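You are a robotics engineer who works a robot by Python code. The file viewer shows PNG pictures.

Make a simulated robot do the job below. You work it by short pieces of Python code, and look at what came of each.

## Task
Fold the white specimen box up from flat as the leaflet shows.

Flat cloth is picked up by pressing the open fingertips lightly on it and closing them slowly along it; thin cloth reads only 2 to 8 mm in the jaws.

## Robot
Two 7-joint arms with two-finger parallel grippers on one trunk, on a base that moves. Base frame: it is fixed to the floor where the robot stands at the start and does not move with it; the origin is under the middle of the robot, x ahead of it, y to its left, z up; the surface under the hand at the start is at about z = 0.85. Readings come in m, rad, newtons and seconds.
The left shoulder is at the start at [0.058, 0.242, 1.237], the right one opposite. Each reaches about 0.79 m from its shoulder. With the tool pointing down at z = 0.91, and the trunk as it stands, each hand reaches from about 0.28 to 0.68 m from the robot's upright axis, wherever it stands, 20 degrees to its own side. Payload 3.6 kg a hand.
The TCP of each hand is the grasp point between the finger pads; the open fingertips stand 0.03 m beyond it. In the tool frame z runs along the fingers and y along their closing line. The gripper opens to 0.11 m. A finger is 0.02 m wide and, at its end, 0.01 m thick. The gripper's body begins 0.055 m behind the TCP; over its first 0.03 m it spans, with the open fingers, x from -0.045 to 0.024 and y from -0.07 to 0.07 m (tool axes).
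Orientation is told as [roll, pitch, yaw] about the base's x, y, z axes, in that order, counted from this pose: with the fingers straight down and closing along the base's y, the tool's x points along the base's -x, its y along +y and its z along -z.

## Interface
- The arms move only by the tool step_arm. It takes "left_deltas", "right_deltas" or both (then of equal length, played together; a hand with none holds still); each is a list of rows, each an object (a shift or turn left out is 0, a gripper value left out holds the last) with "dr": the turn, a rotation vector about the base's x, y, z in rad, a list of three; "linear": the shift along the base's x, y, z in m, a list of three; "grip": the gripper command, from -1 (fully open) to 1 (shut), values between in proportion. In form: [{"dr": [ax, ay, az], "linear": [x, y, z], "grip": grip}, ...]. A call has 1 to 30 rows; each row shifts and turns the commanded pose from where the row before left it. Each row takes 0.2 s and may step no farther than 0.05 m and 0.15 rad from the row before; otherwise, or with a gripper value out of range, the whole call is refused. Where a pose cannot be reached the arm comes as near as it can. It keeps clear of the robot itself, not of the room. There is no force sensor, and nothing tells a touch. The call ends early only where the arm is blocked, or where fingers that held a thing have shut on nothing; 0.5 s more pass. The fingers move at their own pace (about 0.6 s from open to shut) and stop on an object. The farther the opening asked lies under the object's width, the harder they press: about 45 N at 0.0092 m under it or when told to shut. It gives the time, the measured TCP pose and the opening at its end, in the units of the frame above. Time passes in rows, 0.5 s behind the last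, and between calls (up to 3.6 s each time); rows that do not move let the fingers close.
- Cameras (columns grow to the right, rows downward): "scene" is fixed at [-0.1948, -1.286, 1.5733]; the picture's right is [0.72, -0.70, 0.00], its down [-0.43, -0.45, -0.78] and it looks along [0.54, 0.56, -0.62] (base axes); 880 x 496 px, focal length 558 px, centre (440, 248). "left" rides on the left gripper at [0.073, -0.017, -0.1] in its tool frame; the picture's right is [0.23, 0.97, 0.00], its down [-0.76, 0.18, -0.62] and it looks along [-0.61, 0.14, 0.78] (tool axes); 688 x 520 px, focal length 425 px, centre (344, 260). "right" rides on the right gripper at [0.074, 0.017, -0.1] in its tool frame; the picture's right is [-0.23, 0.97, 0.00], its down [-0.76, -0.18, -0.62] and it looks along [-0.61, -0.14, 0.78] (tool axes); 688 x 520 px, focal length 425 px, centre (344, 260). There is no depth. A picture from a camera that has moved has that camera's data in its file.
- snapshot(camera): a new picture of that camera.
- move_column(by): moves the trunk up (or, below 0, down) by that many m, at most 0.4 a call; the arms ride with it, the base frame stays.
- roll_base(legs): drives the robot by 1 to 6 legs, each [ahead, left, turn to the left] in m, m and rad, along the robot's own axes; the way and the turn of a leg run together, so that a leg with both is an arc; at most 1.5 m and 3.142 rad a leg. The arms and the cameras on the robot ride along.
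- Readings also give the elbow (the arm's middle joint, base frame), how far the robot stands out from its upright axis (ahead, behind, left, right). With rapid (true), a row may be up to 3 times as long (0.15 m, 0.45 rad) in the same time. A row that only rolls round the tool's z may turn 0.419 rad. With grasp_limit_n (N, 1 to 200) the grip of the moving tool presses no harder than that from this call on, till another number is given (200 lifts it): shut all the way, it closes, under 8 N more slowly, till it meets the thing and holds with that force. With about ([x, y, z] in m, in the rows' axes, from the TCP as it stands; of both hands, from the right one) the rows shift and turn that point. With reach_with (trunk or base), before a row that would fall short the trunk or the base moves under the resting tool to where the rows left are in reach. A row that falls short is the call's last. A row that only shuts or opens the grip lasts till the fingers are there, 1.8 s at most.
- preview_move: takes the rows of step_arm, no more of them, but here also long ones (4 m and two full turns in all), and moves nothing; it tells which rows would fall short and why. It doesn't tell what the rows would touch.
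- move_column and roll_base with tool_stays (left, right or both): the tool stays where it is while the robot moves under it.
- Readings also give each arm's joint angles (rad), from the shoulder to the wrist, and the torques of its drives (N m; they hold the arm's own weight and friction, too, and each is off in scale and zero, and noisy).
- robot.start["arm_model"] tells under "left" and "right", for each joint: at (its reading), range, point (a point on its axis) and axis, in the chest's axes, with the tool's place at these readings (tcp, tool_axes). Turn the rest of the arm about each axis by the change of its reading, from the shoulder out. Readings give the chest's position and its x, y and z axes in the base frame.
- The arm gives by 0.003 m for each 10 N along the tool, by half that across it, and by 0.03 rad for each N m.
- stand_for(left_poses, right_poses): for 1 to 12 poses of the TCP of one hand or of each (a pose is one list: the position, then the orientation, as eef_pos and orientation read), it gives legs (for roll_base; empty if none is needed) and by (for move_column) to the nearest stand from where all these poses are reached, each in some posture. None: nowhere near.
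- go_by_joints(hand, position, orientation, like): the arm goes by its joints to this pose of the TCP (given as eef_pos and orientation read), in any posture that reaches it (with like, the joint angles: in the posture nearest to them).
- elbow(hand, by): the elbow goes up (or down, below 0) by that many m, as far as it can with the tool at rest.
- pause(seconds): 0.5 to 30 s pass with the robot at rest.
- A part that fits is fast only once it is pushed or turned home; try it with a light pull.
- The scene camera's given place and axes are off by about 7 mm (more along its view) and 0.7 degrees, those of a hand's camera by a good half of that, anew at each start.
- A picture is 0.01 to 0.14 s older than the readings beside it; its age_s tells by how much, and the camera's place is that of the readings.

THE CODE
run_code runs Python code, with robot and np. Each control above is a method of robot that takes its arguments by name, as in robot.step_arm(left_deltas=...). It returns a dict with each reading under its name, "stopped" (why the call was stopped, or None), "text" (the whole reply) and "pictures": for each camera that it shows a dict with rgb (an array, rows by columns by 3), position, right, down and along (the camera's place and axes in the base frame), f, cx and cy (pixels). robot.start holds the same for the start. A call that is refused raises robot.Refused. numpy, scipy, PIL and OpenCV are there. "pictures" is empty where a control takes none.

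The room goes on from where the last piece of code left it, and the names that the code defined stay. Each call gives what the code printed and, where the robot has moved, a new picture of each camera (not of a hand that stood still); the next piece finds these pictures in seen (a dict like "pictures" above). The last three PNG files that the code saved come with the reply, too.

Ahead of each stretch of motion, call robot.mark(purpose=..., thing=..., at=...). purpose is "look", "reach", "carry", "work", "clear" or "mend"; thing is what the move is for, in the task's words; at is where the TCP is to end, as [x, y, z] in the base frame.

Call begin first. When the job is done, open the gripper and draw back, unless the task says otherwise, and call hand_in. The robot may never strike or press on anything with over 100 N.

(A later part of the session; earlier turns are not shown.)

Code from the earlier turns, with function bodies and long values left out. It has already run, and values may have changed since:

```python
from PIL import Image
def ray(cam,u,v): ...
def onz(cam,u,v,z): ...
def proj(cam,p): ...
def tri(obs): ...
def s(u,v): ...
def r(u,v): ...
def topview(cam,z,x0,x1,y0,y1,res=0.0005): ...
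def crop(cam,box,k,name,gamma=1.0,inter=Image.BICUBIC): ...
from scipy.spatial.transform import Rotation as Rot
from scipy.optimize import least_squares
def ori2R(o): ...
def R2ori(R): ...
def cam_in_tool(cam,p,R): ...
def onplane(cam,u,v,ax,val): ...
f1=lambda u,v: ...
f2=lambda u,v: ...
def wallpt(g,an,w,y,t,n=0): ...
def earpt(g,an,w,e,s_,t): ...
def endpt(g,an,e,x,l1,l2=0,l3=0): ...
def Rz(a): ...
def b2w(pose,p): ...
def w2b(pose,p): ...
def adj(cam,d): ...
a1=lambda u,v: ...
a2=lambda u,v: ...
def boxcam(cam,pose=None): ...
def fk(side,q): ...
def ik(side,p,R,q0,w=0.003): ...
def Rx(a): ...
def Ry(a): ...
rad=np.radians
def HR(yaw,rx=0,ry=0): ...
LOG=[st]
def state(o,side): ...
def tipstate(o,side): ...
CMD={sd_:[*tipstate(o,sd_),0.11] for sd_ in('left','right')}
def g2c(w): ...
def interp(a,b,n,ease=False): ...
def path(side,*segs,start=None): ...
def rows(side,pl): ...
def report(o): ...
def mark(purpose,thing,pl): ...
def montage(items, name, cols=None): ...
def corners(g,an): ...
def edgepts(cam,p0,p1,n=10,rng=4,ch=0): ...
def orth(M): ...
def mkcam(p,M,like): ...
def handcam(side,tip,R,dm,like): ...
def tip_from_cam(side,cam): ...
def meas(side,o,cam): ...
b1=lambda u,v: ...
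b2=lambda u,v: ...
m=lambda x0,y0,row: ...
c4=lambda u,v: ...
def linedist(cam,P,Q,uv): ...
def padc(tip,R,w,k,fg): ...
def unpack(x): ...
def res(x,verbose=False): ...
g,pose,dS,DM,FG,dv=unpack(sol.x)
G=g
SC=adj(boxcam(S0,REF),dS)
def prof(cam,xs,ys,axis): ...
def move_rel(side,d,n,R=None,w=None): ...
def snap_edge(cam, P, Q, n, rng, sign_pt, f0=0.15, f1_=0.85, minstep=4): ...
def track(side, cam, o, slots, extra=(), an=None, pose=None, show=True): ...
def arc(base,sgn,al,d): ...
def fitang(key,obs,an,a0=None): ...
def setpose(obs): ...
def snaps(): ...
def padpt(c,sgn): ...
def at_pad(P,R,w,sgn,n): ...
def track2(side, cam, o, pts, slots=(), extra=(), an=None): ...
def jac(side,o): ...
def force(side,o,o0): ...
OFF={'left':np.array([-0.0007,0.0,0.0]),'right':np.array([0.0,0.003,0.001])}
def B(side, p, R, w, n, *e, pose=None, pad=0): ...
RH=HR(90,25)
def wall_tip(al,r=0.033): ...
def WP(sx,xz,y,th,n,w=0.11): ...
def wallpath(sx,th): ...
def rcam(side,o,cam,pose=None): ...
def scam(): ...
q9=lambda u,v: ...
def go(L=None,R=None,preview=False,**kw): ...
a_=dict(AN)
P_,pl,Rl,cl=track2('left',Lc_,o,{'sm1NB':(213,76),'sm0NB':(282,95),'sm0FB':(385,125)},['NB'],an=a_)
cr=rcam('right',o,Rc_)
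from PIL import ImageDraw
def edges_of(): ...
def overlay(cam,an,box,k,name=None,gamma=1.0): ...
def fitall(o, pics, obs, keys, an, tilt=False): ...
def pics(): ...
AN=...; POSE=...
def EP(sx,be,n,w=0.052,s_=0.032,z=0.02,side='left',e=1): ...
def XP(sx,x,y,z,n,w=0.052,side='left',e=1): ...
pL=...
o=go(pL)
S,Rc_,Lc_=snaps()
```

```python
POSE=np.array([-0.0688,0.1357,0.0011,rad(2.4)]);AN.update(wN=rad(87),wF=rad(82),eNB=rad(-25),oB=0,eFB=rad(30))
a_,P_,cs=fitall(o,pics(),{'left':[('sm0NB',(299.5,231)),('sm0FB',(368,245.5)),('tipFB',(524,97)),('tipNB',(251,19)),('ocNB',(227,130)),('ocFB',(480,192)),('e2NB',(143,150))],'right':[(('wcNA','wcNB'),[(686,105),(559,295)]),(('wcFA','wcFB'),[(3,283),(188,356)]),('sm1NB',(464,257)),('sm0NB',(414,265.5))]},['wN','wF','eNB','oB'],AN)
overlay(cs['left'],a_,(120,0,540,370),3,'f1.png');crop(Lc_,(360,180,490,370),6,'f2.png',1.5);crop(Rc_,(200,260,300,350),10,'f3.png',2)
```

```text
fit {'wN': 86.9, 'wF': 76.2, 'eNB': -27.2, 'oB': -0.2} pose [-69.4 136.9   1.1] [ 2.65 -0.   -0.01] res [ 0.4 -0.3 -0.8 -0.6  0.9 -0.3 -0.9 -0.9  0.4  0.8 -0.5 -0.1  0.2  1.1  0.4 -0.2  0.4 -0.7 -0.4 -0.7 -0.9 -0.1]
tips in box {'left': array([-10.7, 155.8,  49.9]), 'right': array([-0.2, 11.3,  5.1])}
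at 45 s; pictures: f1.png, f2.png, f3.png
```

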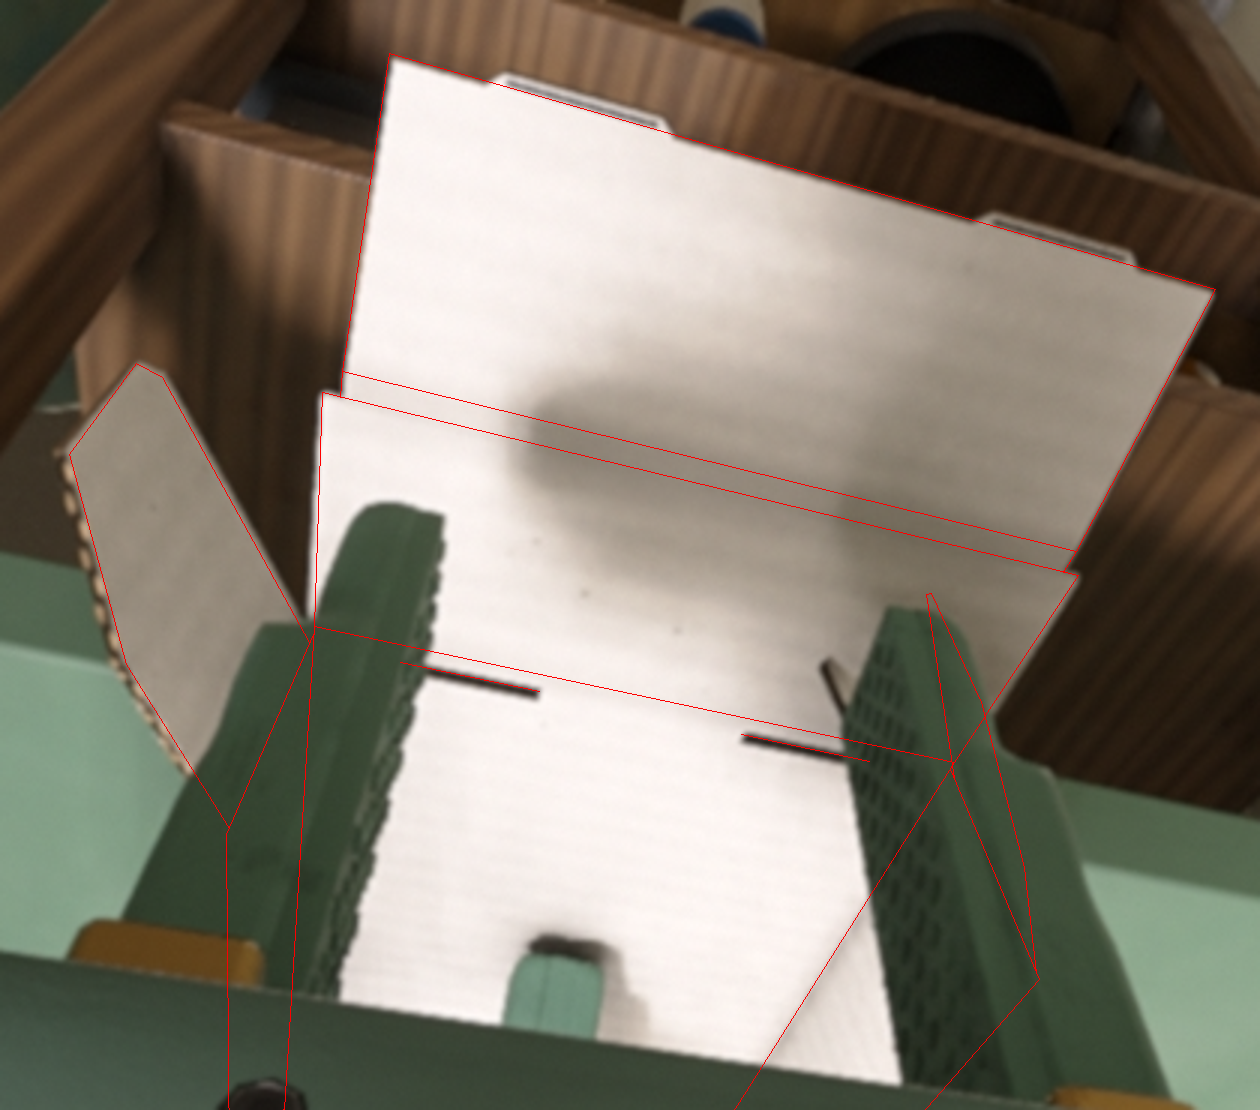

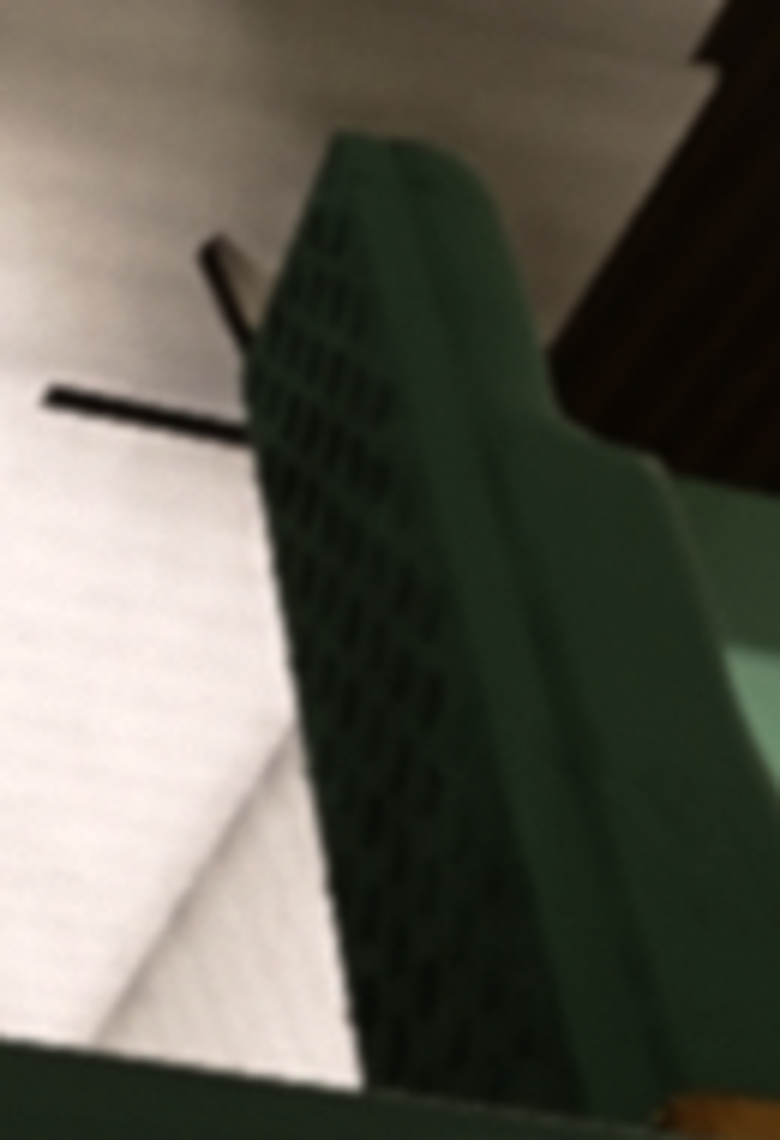

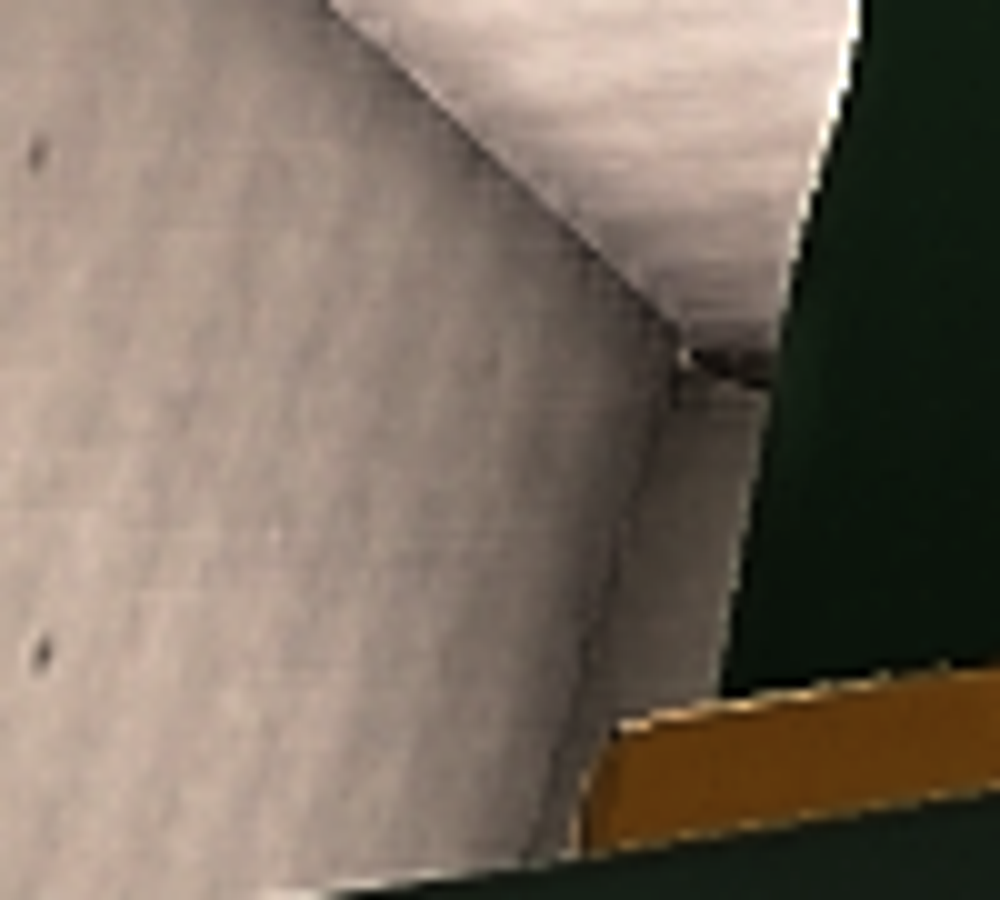

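```python
AN,POSE=a_,P_;POSE[2]=0.0011
print(fitang(['eFB'],[(cs['left'],'e3FB',np.array((393.5,222))),(cs['left'],('e3FB','e2FB'),np.array([(399.5,238)]))],dict(AN,eFB=rad(45))))
AN['eFB']=rad(fitang(['eFB'],[(cs['left'],'e3FB',np.array((393.5,222)))],dict(AN,eFB=rad(45)))[0][0])
C=corners(G,AN);print({k:(C[k]*1000).round(1) for k in C if k[0]=='e' and k[-1]=='B'})
print('cmd in box',w2b(POSE,CMD['left'][0]))
```

```text
(array([50.6]), np.float64(3.61))
{'e0NB': array([-63.6,  93.9,  45.9]), 'e1NB': array([-78.2, 122.6,  42.8]), 'e2NB': array([-88.8, 144.7,  28.1]), 'e3NB': array([-87.5, 144.7,   5. ]), 'e4NB': array([-85.2, 140.6,   1. ]), 'e5NB': array([-61.2,  93.9,   2.3]), 'e0FB': array([72.1, 93.9, 44.7]), 'e1FB': array([ 47.2, 114.2,  48.4]), 'e2FB': array([ 25.1, 129.8,  39.3]), 'e3FB': array([ 19.6, 129.8,  16.8]), 'e4FB': array([ 22., 127.,  12.]), 'e5FB': array([61.6, 93.9,  2.2])}
cmd in box [-0.0091  0.1524  0.0496]
at 45 s; pictures: none, as the robot has not moved
```

```python
OFF['left']=np.array([-0.0016,0.0012,0.0])
def CP(y,z,w,n,side='left',e=1,x=0): return B(side,(x,e*y,z),HR(-90*e,-10*e,0),w,n)
pL=path('left',XP(-1,0.068,0.158,0.042,1,0.068),XP(-1,0.094,0.156,0.028,1,0.078),XP(-1,0.095,0.139,0.015,1,0.078),XP(-1,0.076,0.142,0.013,1,0.078),XP(-1,0.056,0.145,0.013,1,0.078),XP(-1,0.037,0.143,0.013,1,0.074),
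        *[CP(y,0.012,w,1,x=0.001) for y,w in[(0.128,0.062),(0.11,0.05),(0.094,0.044),(0.08,0.052),(0.07,0.065),(0.068,0.072)]])
mark('work','white specimen box: left ears',pL);ofree=o
o=go(pL);S,Rc_,Lc_=snaps();Image.fromarray(Rc_['rgb']).save('f2.png');print(force('left',o,LOG[15]))
```

```text
t 48.2 stopped None
left tip [-72.3 205.5  13.8] err [-2.4  1.9  0.7] roterr deg [ 0.49 -0.03  0.25] open 0.0717 q [ 1.18  0.84 -1.42  1.79  1.74 -1.54 -0.13] tq [11.65, 2.48, 6.08, 2.7, 0.08, 0.31, 0.09]
right tip [-69.9 148.6   5.8] err [-0.5  3.2  8.2] roterr deg [ 0.73 -0.13 -0.27] open 0.0001 q [ 0.8  -0.16 -0.86  1.23  1.25 -1.75 -0.16] tq [7.85, -3.08, -0.07, 0.52, -0.65, -0.73, -0.05]
[-0.   1.2  0.7]
at 48 s; pictures: scene, left, f2.png
```

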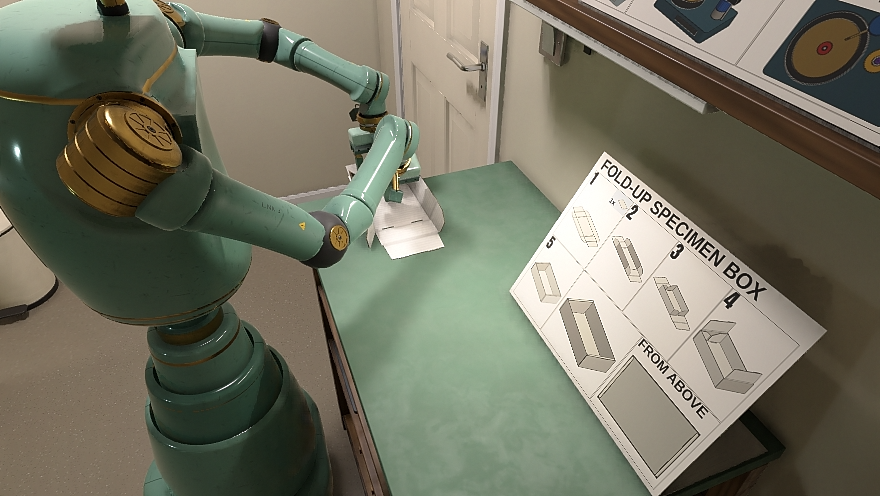

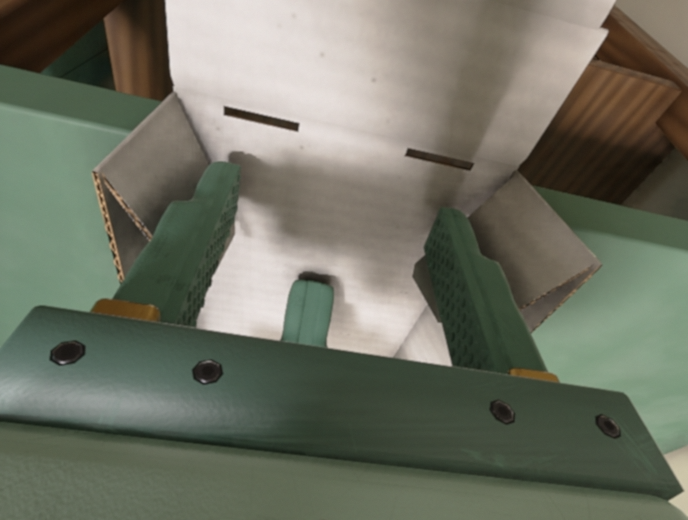

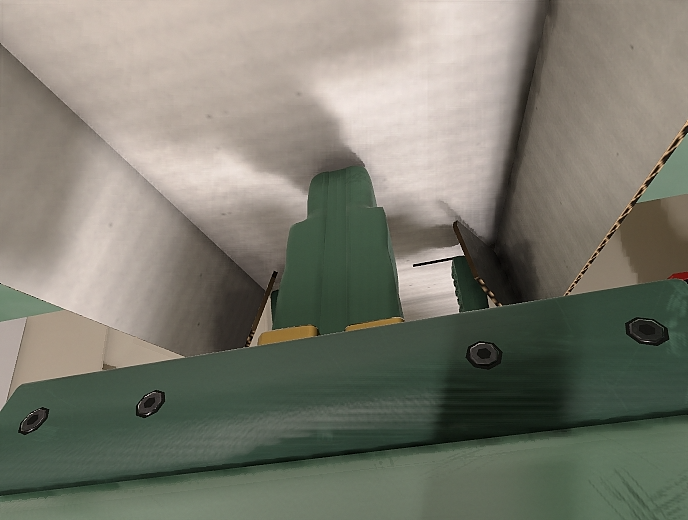

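```python
a_=dict(AN,eNB=rad(150),eFB=rad(150))
a_,P_,cs=fitall(o,pics(),{'left':[('sm1NB',(224,110)),('sm0NB',(299,127)),('sm0FB',(407,152)),('sm1FB',(473,167))],'right':[(('wcNA','wcNB'),[(686,121),(564,294)]),(('wcFA','wcFB'),[(3,286),(186,357)]),('sm0NB',(414,265.5)),('e3NB',(457,222)),('e3FB',(274,272))]},['wN','wF','eNB','eFB'],a_)
overlay(cs['left'],a_,(60,0,640,370),2,'f1.png')
```

```text
fit {'wN': 85.7, 'wF': 72.7, 'eNB': 156.7, 'eFB': 153.0} pose [-69.3 136.2   1.2] [ 2.47 -0.   -0.  ] res [-0.1  0.1  0.3  0.2 -0.6 -0.3 -0.  -0.1 -0.1 -0.1  0.5 -0.7 -0.6 -0.6  0.3  0.7 -0.   0.1]
tips in box {'left': array([ 0. , 69.1, 12.8]), 'right': array([ 0.2, 12.4,  4.8])}
at 48 s; pictures: f1.png
```

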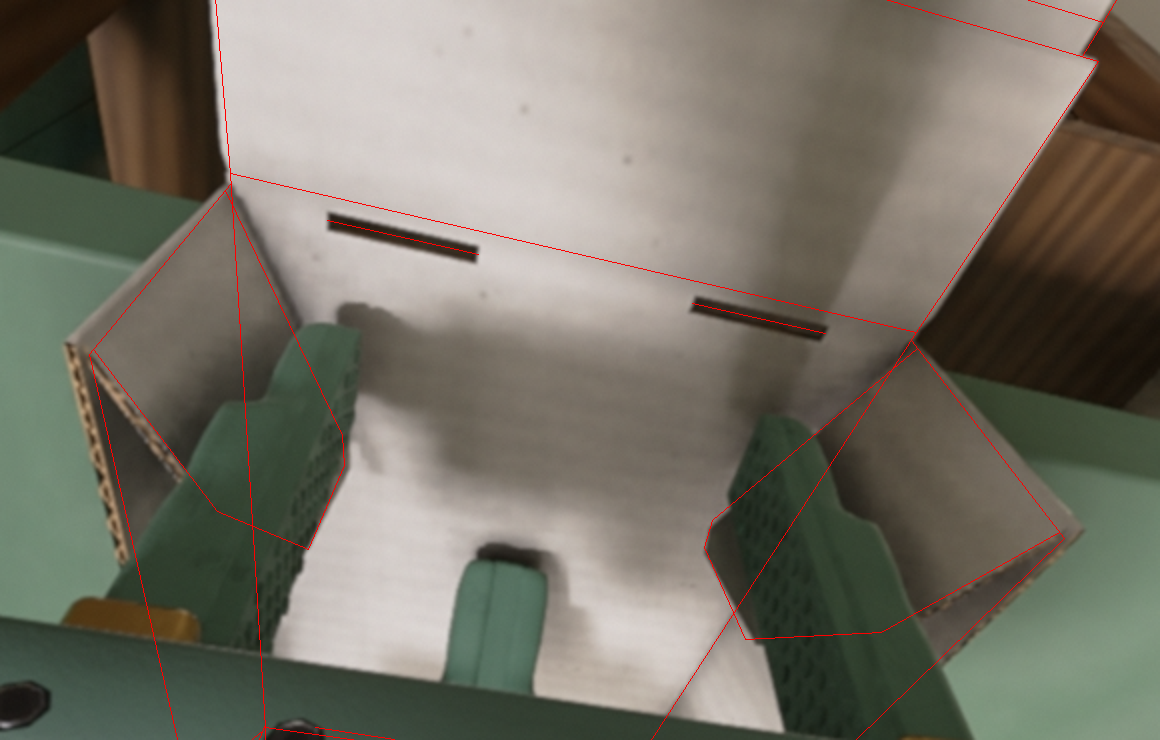

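```python
POSE=np.array([-0.0693,0.1364,0.0011,rad(2.5)])
pL=path('left',CP(0.076,0.014,0.056,1),CP(0.092,0.022,0.046,1),CP(0.106,0.038,0.042,1),CP(0.106,0.058,0.042,1,x=0.006),CP(0.09,0.064,0.042,1,x=0.03),B('left',(0.058,0.066,0.062),HR(-90,-14),0.042,1))
mark('clear','white specimen box: left ears',pL)
o=go(pL);S,Rc_,Lc_=snaps();Image.fromarray(Rc_['rgb']).save('f2.png')
```

```text
t 49.9 stopped None
left tip [-15.2 205.   62.4] err [-2.6  1.4 -0.7] roterr deg [0.23 0.46 0.16] open 0.042 q [ 1.28  0.77 -1.35  1.59  1.94 -1.61 -0.26] tq [13.86, 2.8, 6.97, 2.0, 0.13, 0.23, 0.12]
right tip [-69.8 148.7   5.8] err [-0.4  3.3  8.2] roterr deg [ 0.73 -0.13 -0.27] open 0.0001 q [ 0.8  -0.16 -0.86  1.23  1.25 -1.75 -0.16] tq [8.21, -2.86, -0.04, 0.39, -0.48, -0.61, -0.06]
at 50 s; pictures: scene, left, f2.png
```

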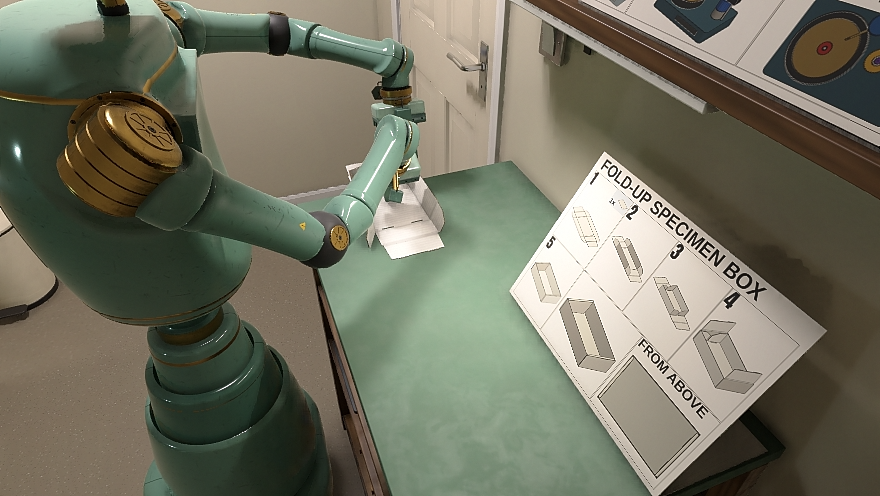

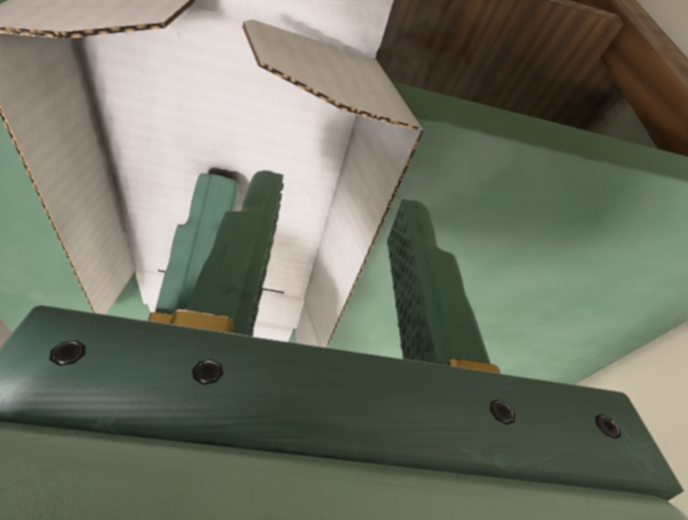

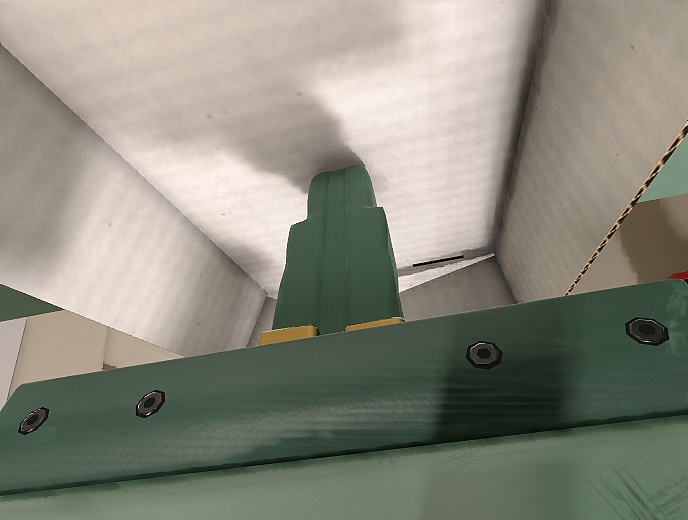

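```python
a_=dict(a_,eNB=rad(75),eFB=rad(80))
a_,P_,cs=fitall(o,pics(),{'left':[('e3FB',(244,25)),('e2FB',(260,66)),('e2NB',(165,26)),('e1NB',(72,38)),('wcFB',(419,129)),('wcFA',(328,346)),('sm1FA',(284,292))],'right':[(('wcNA','wcNB'),[(686,121),(564,294)]),(('wcFA','wcFB'),[(3,286),(186,357)]),('sm0NB',(414,265.5)),('sm1NB',(464,257))]},['wN','wF','eNB','eFB'],a_)
overlay(cs['left'],a_,(0,0,500,370),2,'f1.png');overlay(cs['scene'],a_,(340,150,460,270),7,'f2.png',1.5)
C=corners(G,a_);print({k:(C[k]*1000).round(1) for k in C if k[:2] in('e2','e4')})
```

```text
fit {'wN': 84.3, 'wF': 63.9, 'eNB': 78.7, 'eFB': 75.2} pose [-70.1 135.9   0.8] [2.86 0.02 0.03] res [-2.2  0.6  0.7 -0.9  1.6 -0.1 -1.1 -0.1  2.   0.3 -1.2  3.8  0.3 -1.7 -0.2  0.9 -0.2 -0.8 -0.2 -0.9  0.5 -1.5]
tips in box {'left': array([58.3, 67. , 63.8]), 'right': array([ 0. , 11.8,  5.4])}
{'e2NA': array([ -88.9, -145.2,   27. ]), 'e4NA': array([ -84.2, -141.1,   -0. ]), 'e2NB': array([ -8.4, 105.1,  35. ]), 'e4NB': array([-10.1, 104.2,   7.4]), 'e2FA': array([  74.1, -151. ,   26.6]), 'e4FA': array([  62.1, -146.4,    2.1]), 'e2FB': array([ 24.6, 108.5,  50.9]), 'e4FB': array([ 16.5, 107.4,  24.4])}
at 50 s; pictures: f1.png, f2.png
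```

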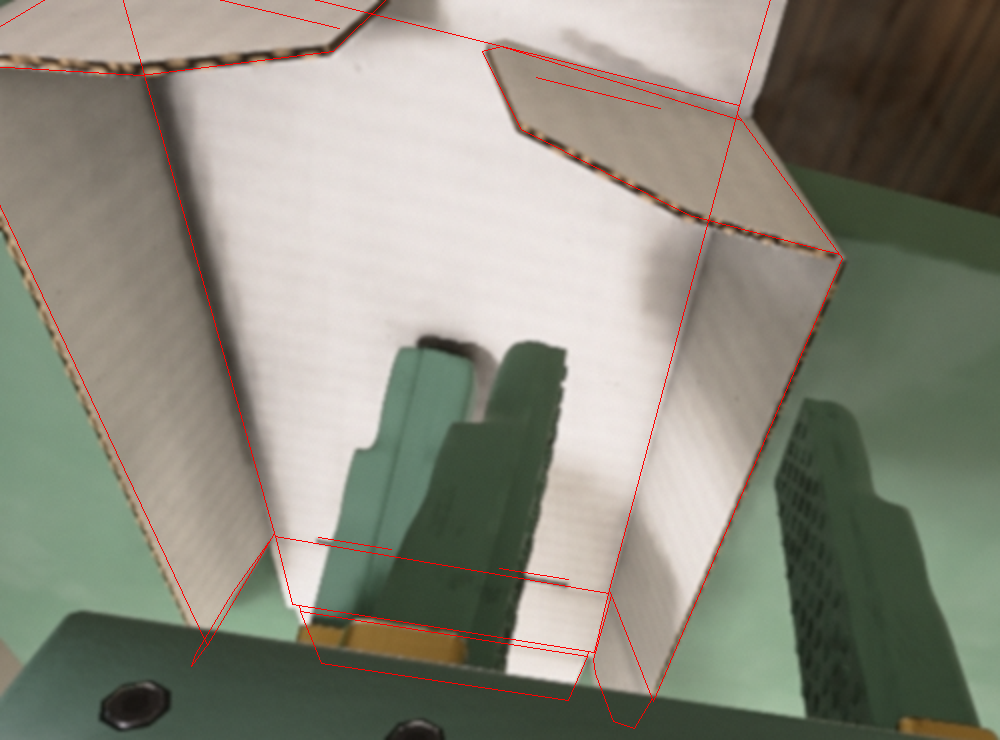

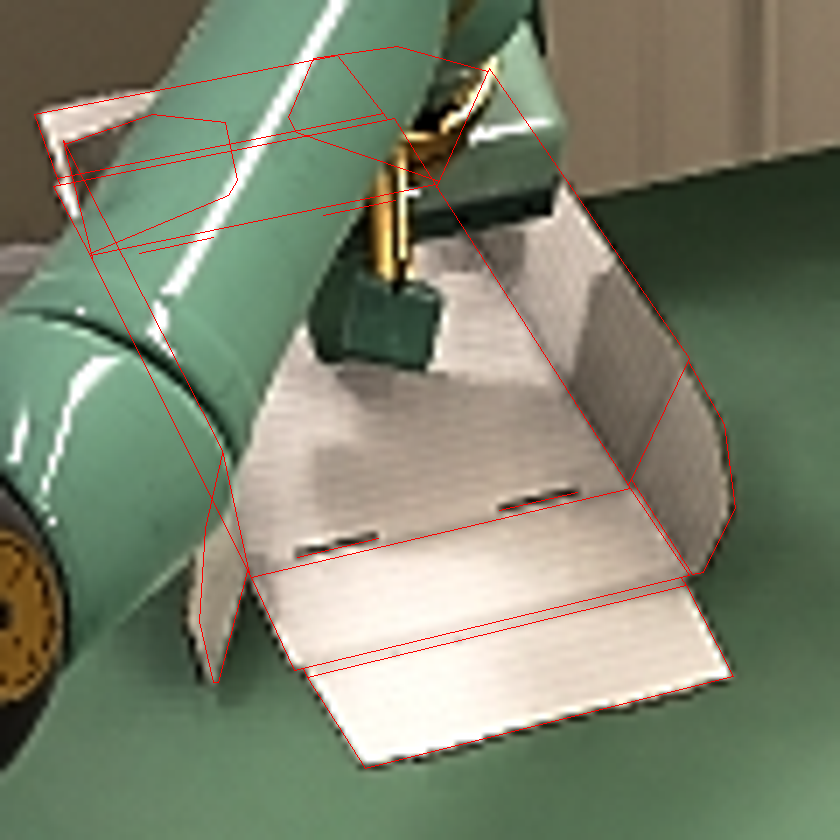

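```python
AN=dict(a_,wF=rad(66));OFF['left']=np.array([-0.002,0.0012,-0.0002])
LH=HR(-90,-15)
pL=path('left',B('left',(0.07,0.056,0.054),LH,0.05,1),B('left',(0.069,0.047,0.016),LH,0.05,2),B('left',(0.0615,0.045,0.006),LH,0.036,1),B('left',(0.0614,0.045,0.006),LH,0.012,2),B('left',(0.0614,0.045,0.006),LH,0.0,1))
mark('reach','white specimen box: far long wall',pL)
o=go(pL,grasp_limit_n=30);S,Rc_,Lc_=snaps();Image.fromarray(Rc_['rgb']).save('f2.png');print(force('left',o,LOG[-2]))
```

```text
t 53.4 stopped None
left tip [-10.4 185.9   6.9] err [-2.5  3.1 -0.4] roterr deg [ 0.38  0.24 -0.02] open 0.0011 q [ 1.17  0.68 -1.34  1.48  1.82 -1.5  -0.36] tq [15.03, 1.06, 6.88, 2.67, 0.2, 0.61, 0.06]
right tip [-69.7 148.7   5.8] err [-0.2  3.3  8.2] roterr deg [ 0.74 -0.23 -0.31] open 0.0001 q [ 0.8  -0.16 -0.86  1.23  1.25 -1.75 -0.16] tq [7.83, -2.79, 0.05, 0.66, -0.54, -0.75, -0.08]
[-1.1  2.2  0.4]
at 53 s; pictures: scene, left, f2.png
```

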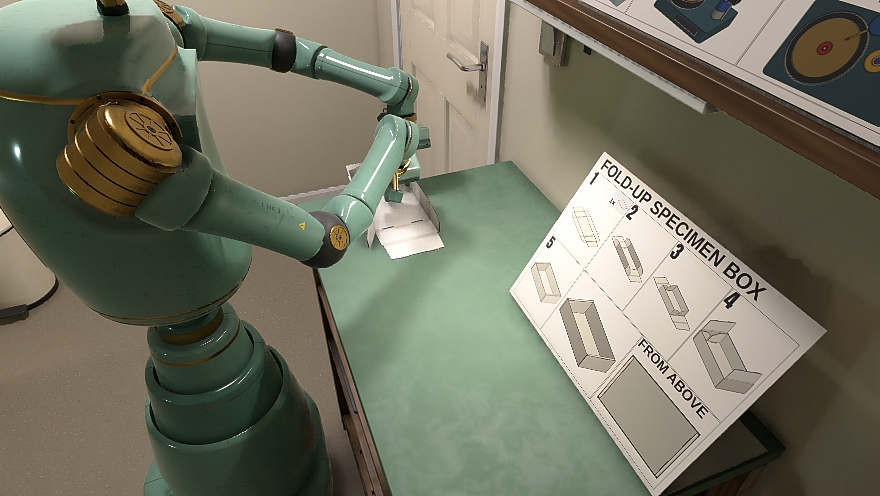

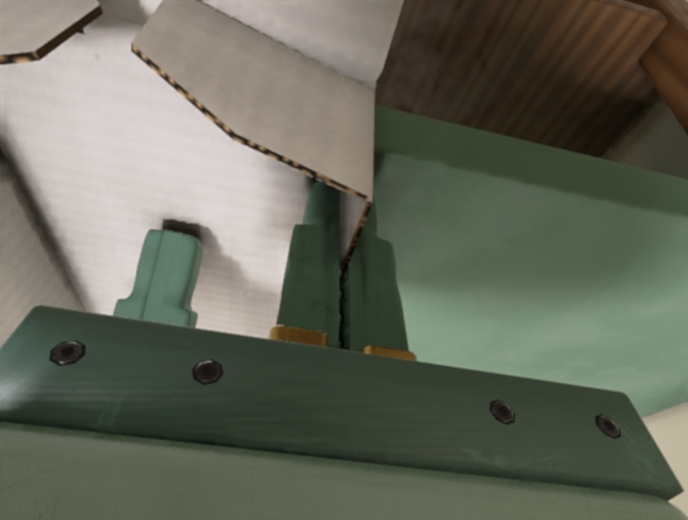

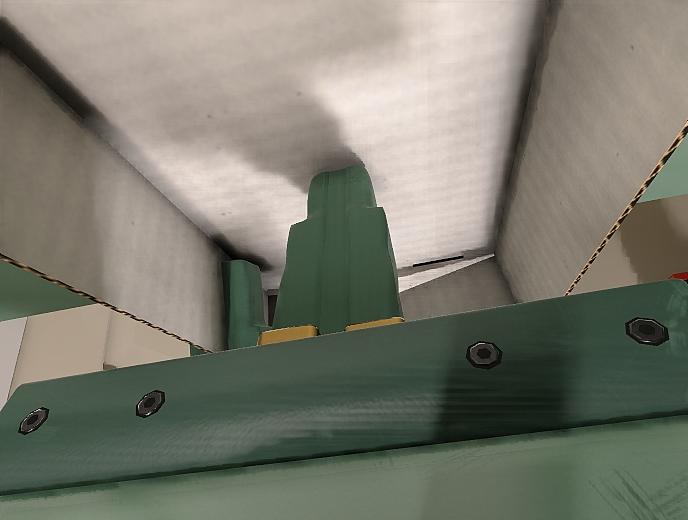

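```python
AN['wF']=rad(90);AN['wN']=rad(85)
overlay(dict(scam(),rgb=S['rgb']),AN,(355,190,455,270),11,'f2.png',1.5);crop(S,(355,190,455,270),11,'f1.png',1.5)
```

```text
at 53 s; pictures: f2.png, f1.png
```

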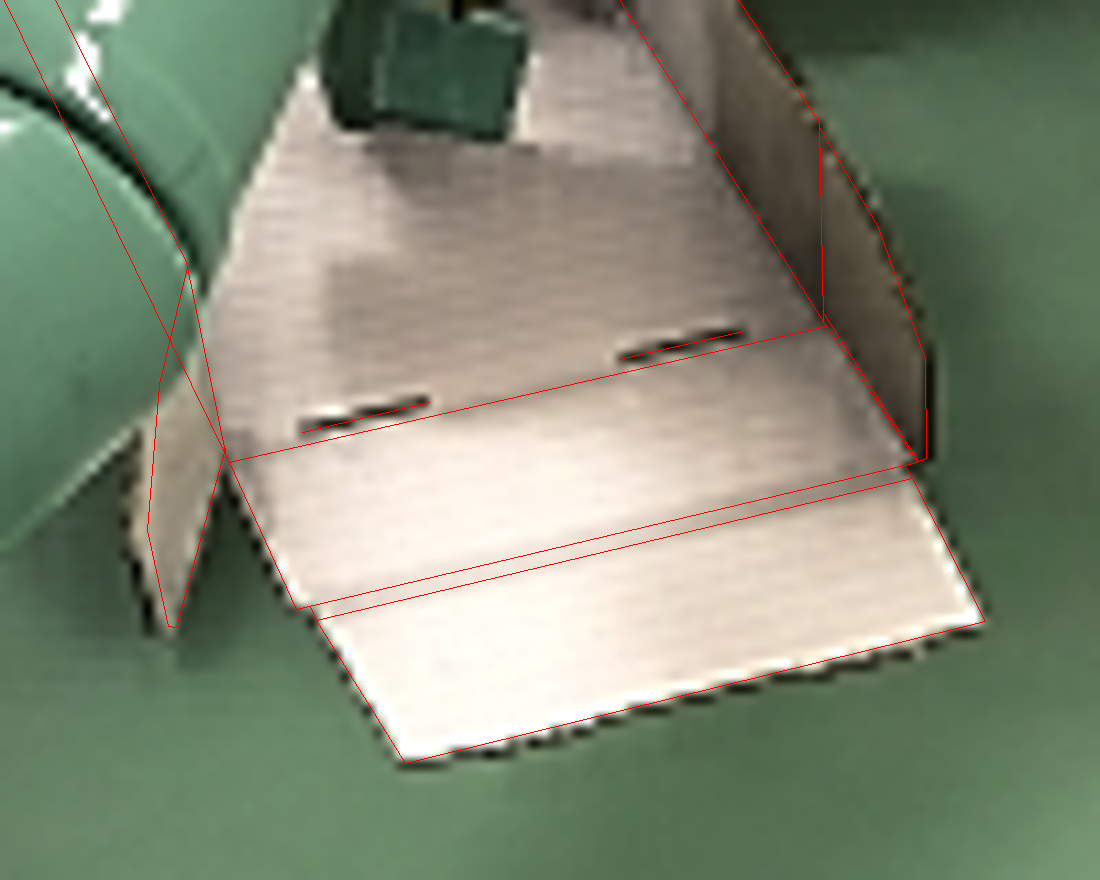

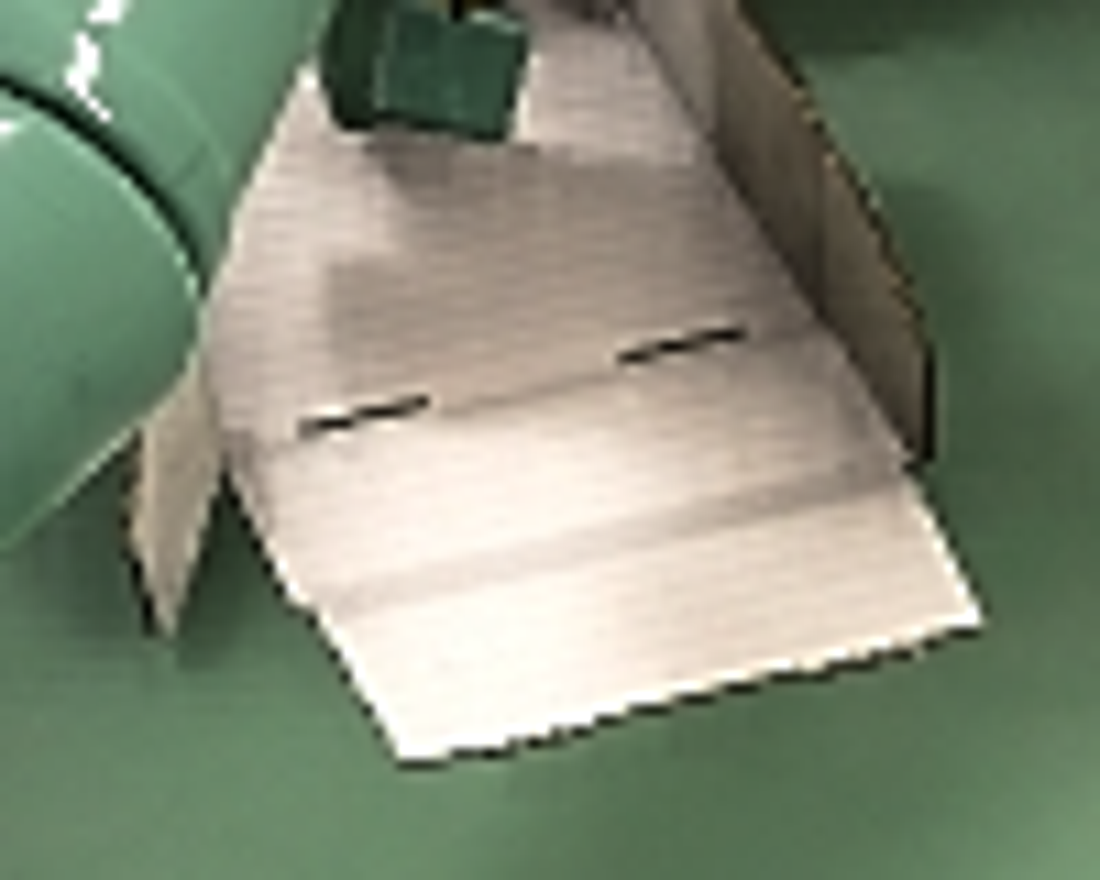

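```python
OFF['right']=np.array([-0.0003,0.0028,0.0008])
def NP(x,y,z,yaw,w,n): return B('right',(x,y,z),HR(yaw,10),w,n,pad=1)
pR=path('right',B('right',(0,0.008,0.014),RH,0.0,1),B('right',(0,-0.10,0.03),HR(86,15),0.03,3),B('right',(-0.012,-0.165,0.036),HR(82,11),0.07,2),NP(-0.075,-0.161,0.036,79,0.095,1),NP(-0.099,-0.157,0.028,77,0.11,1),NP(-0.099,-0.139,0.014,77,0.11,1))
pR2=path('right',NP(-0.078,-0.141,0.013,77,0.11,1),NP(-0.057,-0.1415,0.013,77,0.11,1),NP(-0.038,-0.1415,0.013,77,0.11,1),NP(-0.04,-0.14,0.013,90,0.11,2),
     *[CP(y,0.012,w,1,'right',-1) for y,w in[(0.139,0.085),(0.128,0.064),(0.11,0.05),(0.094,0.044),(0.08,0.052),(0.07,0.066),(0.067,0.079)]],start=pR[-1])
mark('work','white specimen box: right ears',pR2)
o=go(None,pR+pR2);S,Rc_,Lc_=snaps();Image.fromarray(Lc_['rgb']).save('f2.png')
```

```text
t 58.0 stopped None
left tip [ -9.  185.6   6.6] err [-1.1  2.7 -0.7] roterr deg [ 0.38  0.24 -0.02] open 0.0011 q [ 1.17  0.68 -1.34  1.48  1.82 -1.5  -0.36] tq [13.52, 2.08, 5.67, 2.57, 0.18, 0.27, 0.12]
right tip [-66.   69.3  14.6] err [0.1 2.6 2.3] roterr deg [ 0.2  -0.1  -0.07] open 0.0793 q [ 0.86 -0.05 -0.94  1.36  1.41 -2.11  0.11] tq [16.34, -7.14, 3.44, 4.1, 0.18, 0.25, 0.04]
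at 58 s; pictures: scene, right, f2.png
```

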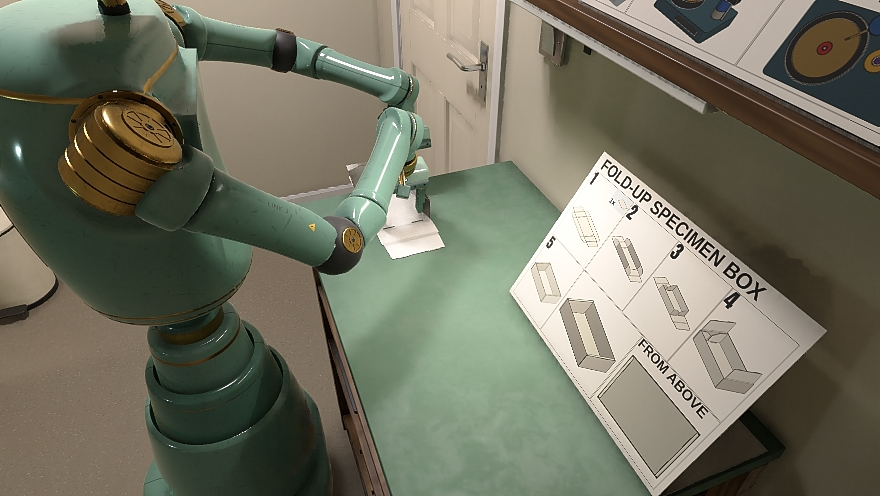

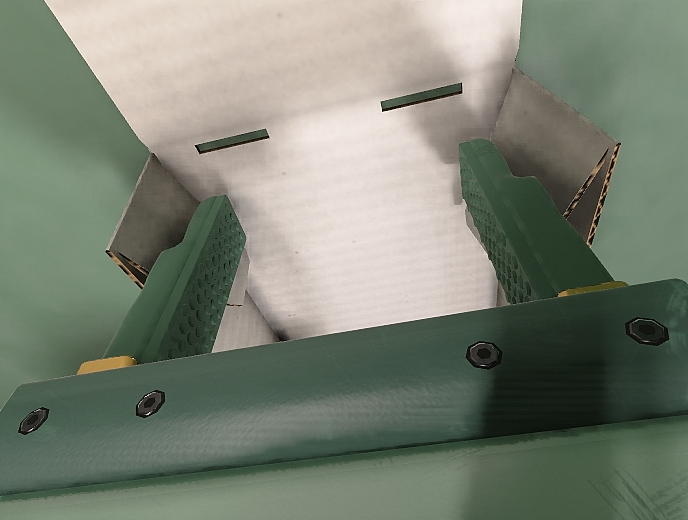

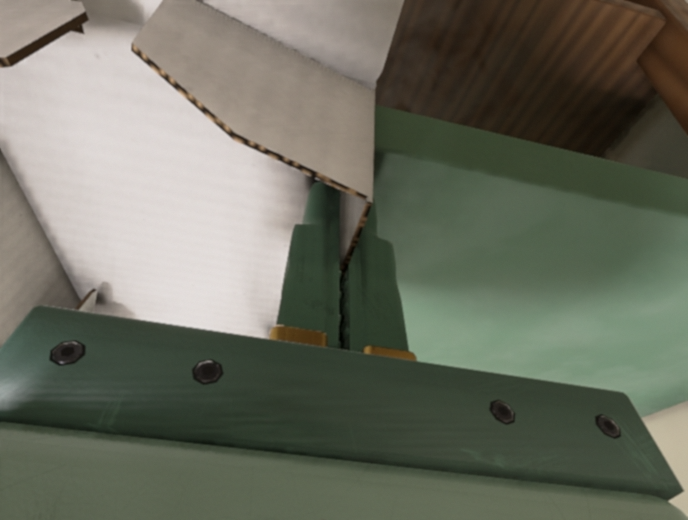

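```python
a_=dict(AN,eNA=rad(160),eFA=rad(160))
a_,P_,cs=fitall(o,pics(),{'right':[('sm1FA',(197,149.5)),('sm0FA',(268,133)),('sm0NA',(381.5,106.5)),('sm1NA',(462,88)),('wcNA',(619,143)),('wcFA',(106,251)),(('e0NA','e1NA'),[(606,152),(566,217)]),(('e0FA','e1FA'),[(120,253),(148,273)])],'left':[('e3NA',(96,290)),('e2NB',(6,64)),('wcFB',(369,202)),('e2FB',(133,48))]},['wN','wF','eNA','eFA','eNB','eFB'],a_)
overlay(cs['right'],a_,(60,0,660,370),2,'f1.png')
```

```text
fit {'wN': 76.5, 'wF': 89.6, 'eNA': 160.4, 'eFA': 164.9, 'eNB': 78.8, 'eFB': 76.7} pose [-67.9 137.1   1. ] [ 2.46  0.04 -0.01] res [ 0.6 -0.7 -0.2 -0.6 -0.8 -0.5 -1.4 -0.6  0.2  0.2  1.1  0.1  1.5 -1.  -1.4  0.4 -1.4  1.9  0.4 -0.3  0.5 -0.4 -0.4 -0. ]
tips in box {'left': array([61. , 47. ,  6.7]), 'right': array([ -1.6, -68.4,  13.3])}
at 58 s; pictures: f1.png
```

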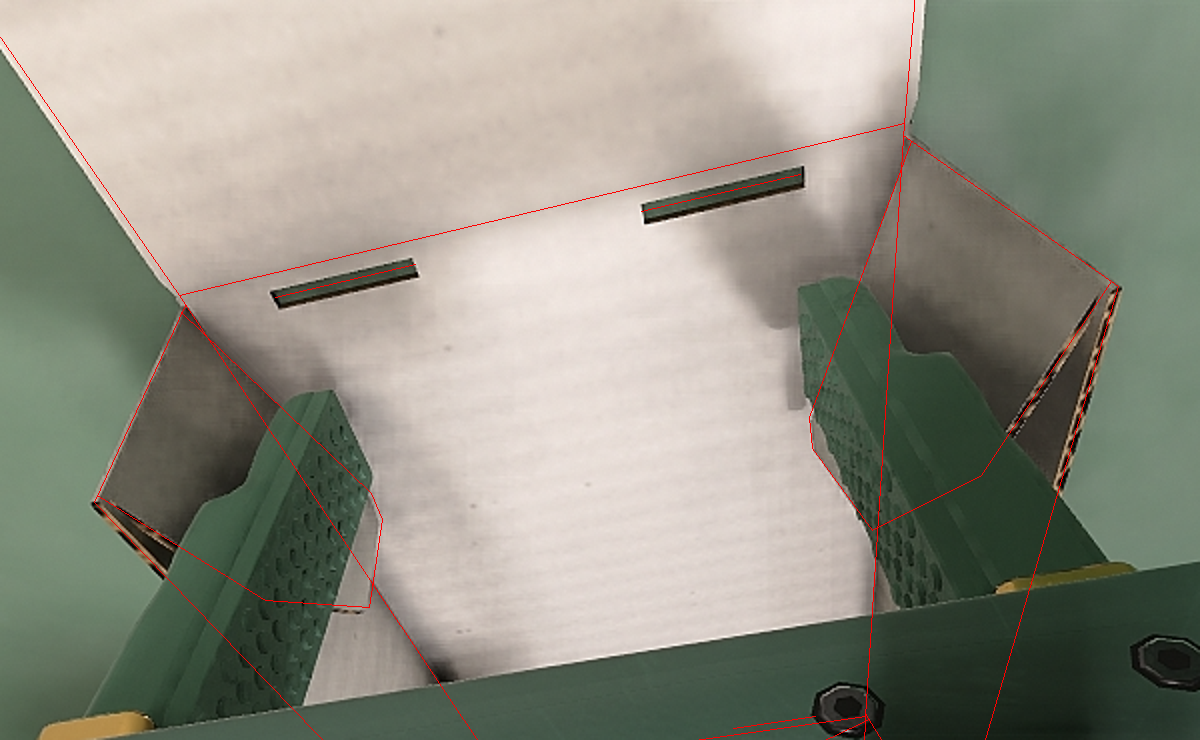

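```python
POSE=np.array([-0.0682,0.137,0.0011,rad(2.45)]);AN=a_
pR=path('right',*[CP(y,z,w,1,'right',-1,x) for x,y,z,w in[(-0.001,0.074,0.011,0.06),(-0.001,0.09,0.010,0.048),(-0.002,0.108,0.009,0.048),(-0.008,0.126,0.014,0.056)]])
o=go(None,pR);S,Rc_,Lc_=snaps();Image.fromarray(Lc_['rgb']).save('f2.png')
```

```text
t 59.5 stopped None
left tip [ -9.1 185.2   6.6] err [-1.2  2.4 -0.7] roterr deg [ 0.38  0.24 -0.02] open 0.0011 q [ 1.17  0.68 -1.34  1.48  1.82 -1.49 -0.36] tq [13.84, 2.36, 5.34, 2.21, -0.01, 0.01, 0.12]
right tip [-70.9  10.6  14.2] err [-0.4  2.6 -0.1] roterr deg [ 0.44 -0.32  0.05] open 0.0562 q [ 0.8   0.1  -0.88  1.55  1.5  -2.19  0.14] tq [16.12, -4.84, 3.7, 3.59, 0.19, 0.05, 0.06]
at 59 s; pictures: scene, right, f2.png
```

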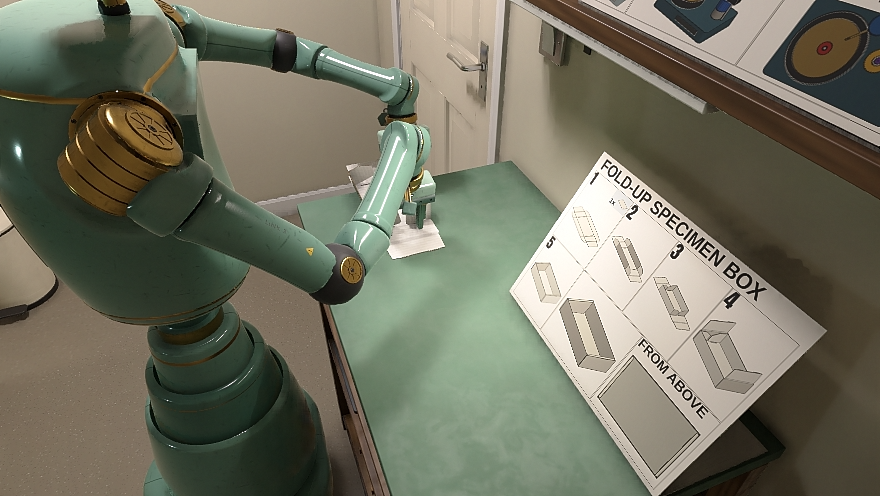

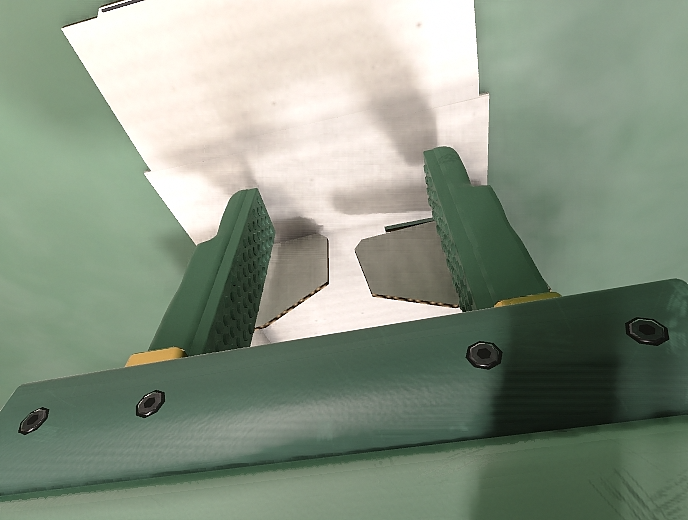

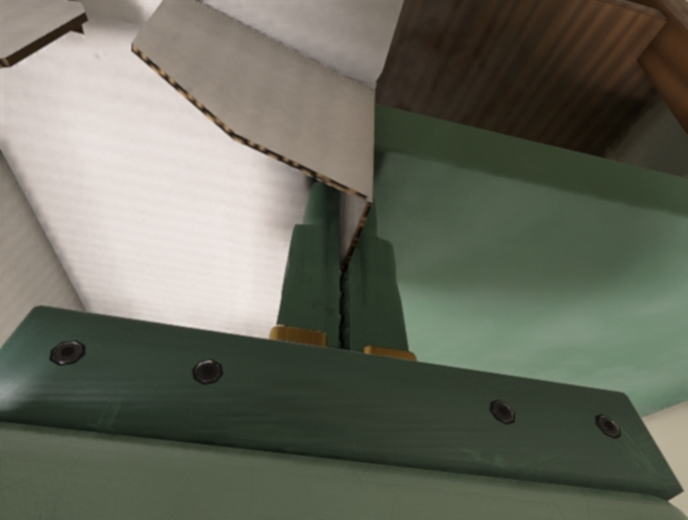

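```python
a_=dict(AN,eNA=rad(85),eFA=rad(85))
a_,P_,cs=fitall(o,pics(),{'right':[('sm0NA',(386,229.5)),('tipFA',(62,28)),('ocFA',(143,173)),('ocNA',(490,93)),('e3FA',(328,238)),('e2FA',(328,283)),('e3NA',(355,250)),('e2NA',(372,294))],'left':[('e2NB',(6,64)),('wcFB',(369,202)),('e2FB',(133,48))]},['wN','wF','eNA','eFA','eNB','eFB','oA'],a_)
overlay(cs['right'],a_,(40,0,640,370),2,'f1.png')
```

```text
fit {'wN': 76.7, 'wF': 90.1, 'eNA': 80.7, 'eFA': 84.9, 'eNB': 78.6, 'eFB': 76.9, 'oA': -0.3} pose [-67.8 136.5   1.1] [2.53 0.   0.01] res [-0.7  0.3 -0.9 -0.6  1.1 -0.1 -1.   0.5 -0.5  0.6  0.2 -0.5  0.2 -0.4  1.5  0.3  0.5 -0.3  0.2  0.4 -0.8 -0.1]
tips in box {'left': array([60.8, 46.9,  6. ]), 'right': array([  -9.1, -125.9,   14. ])}
at 59 s; pictures: f1.png
```

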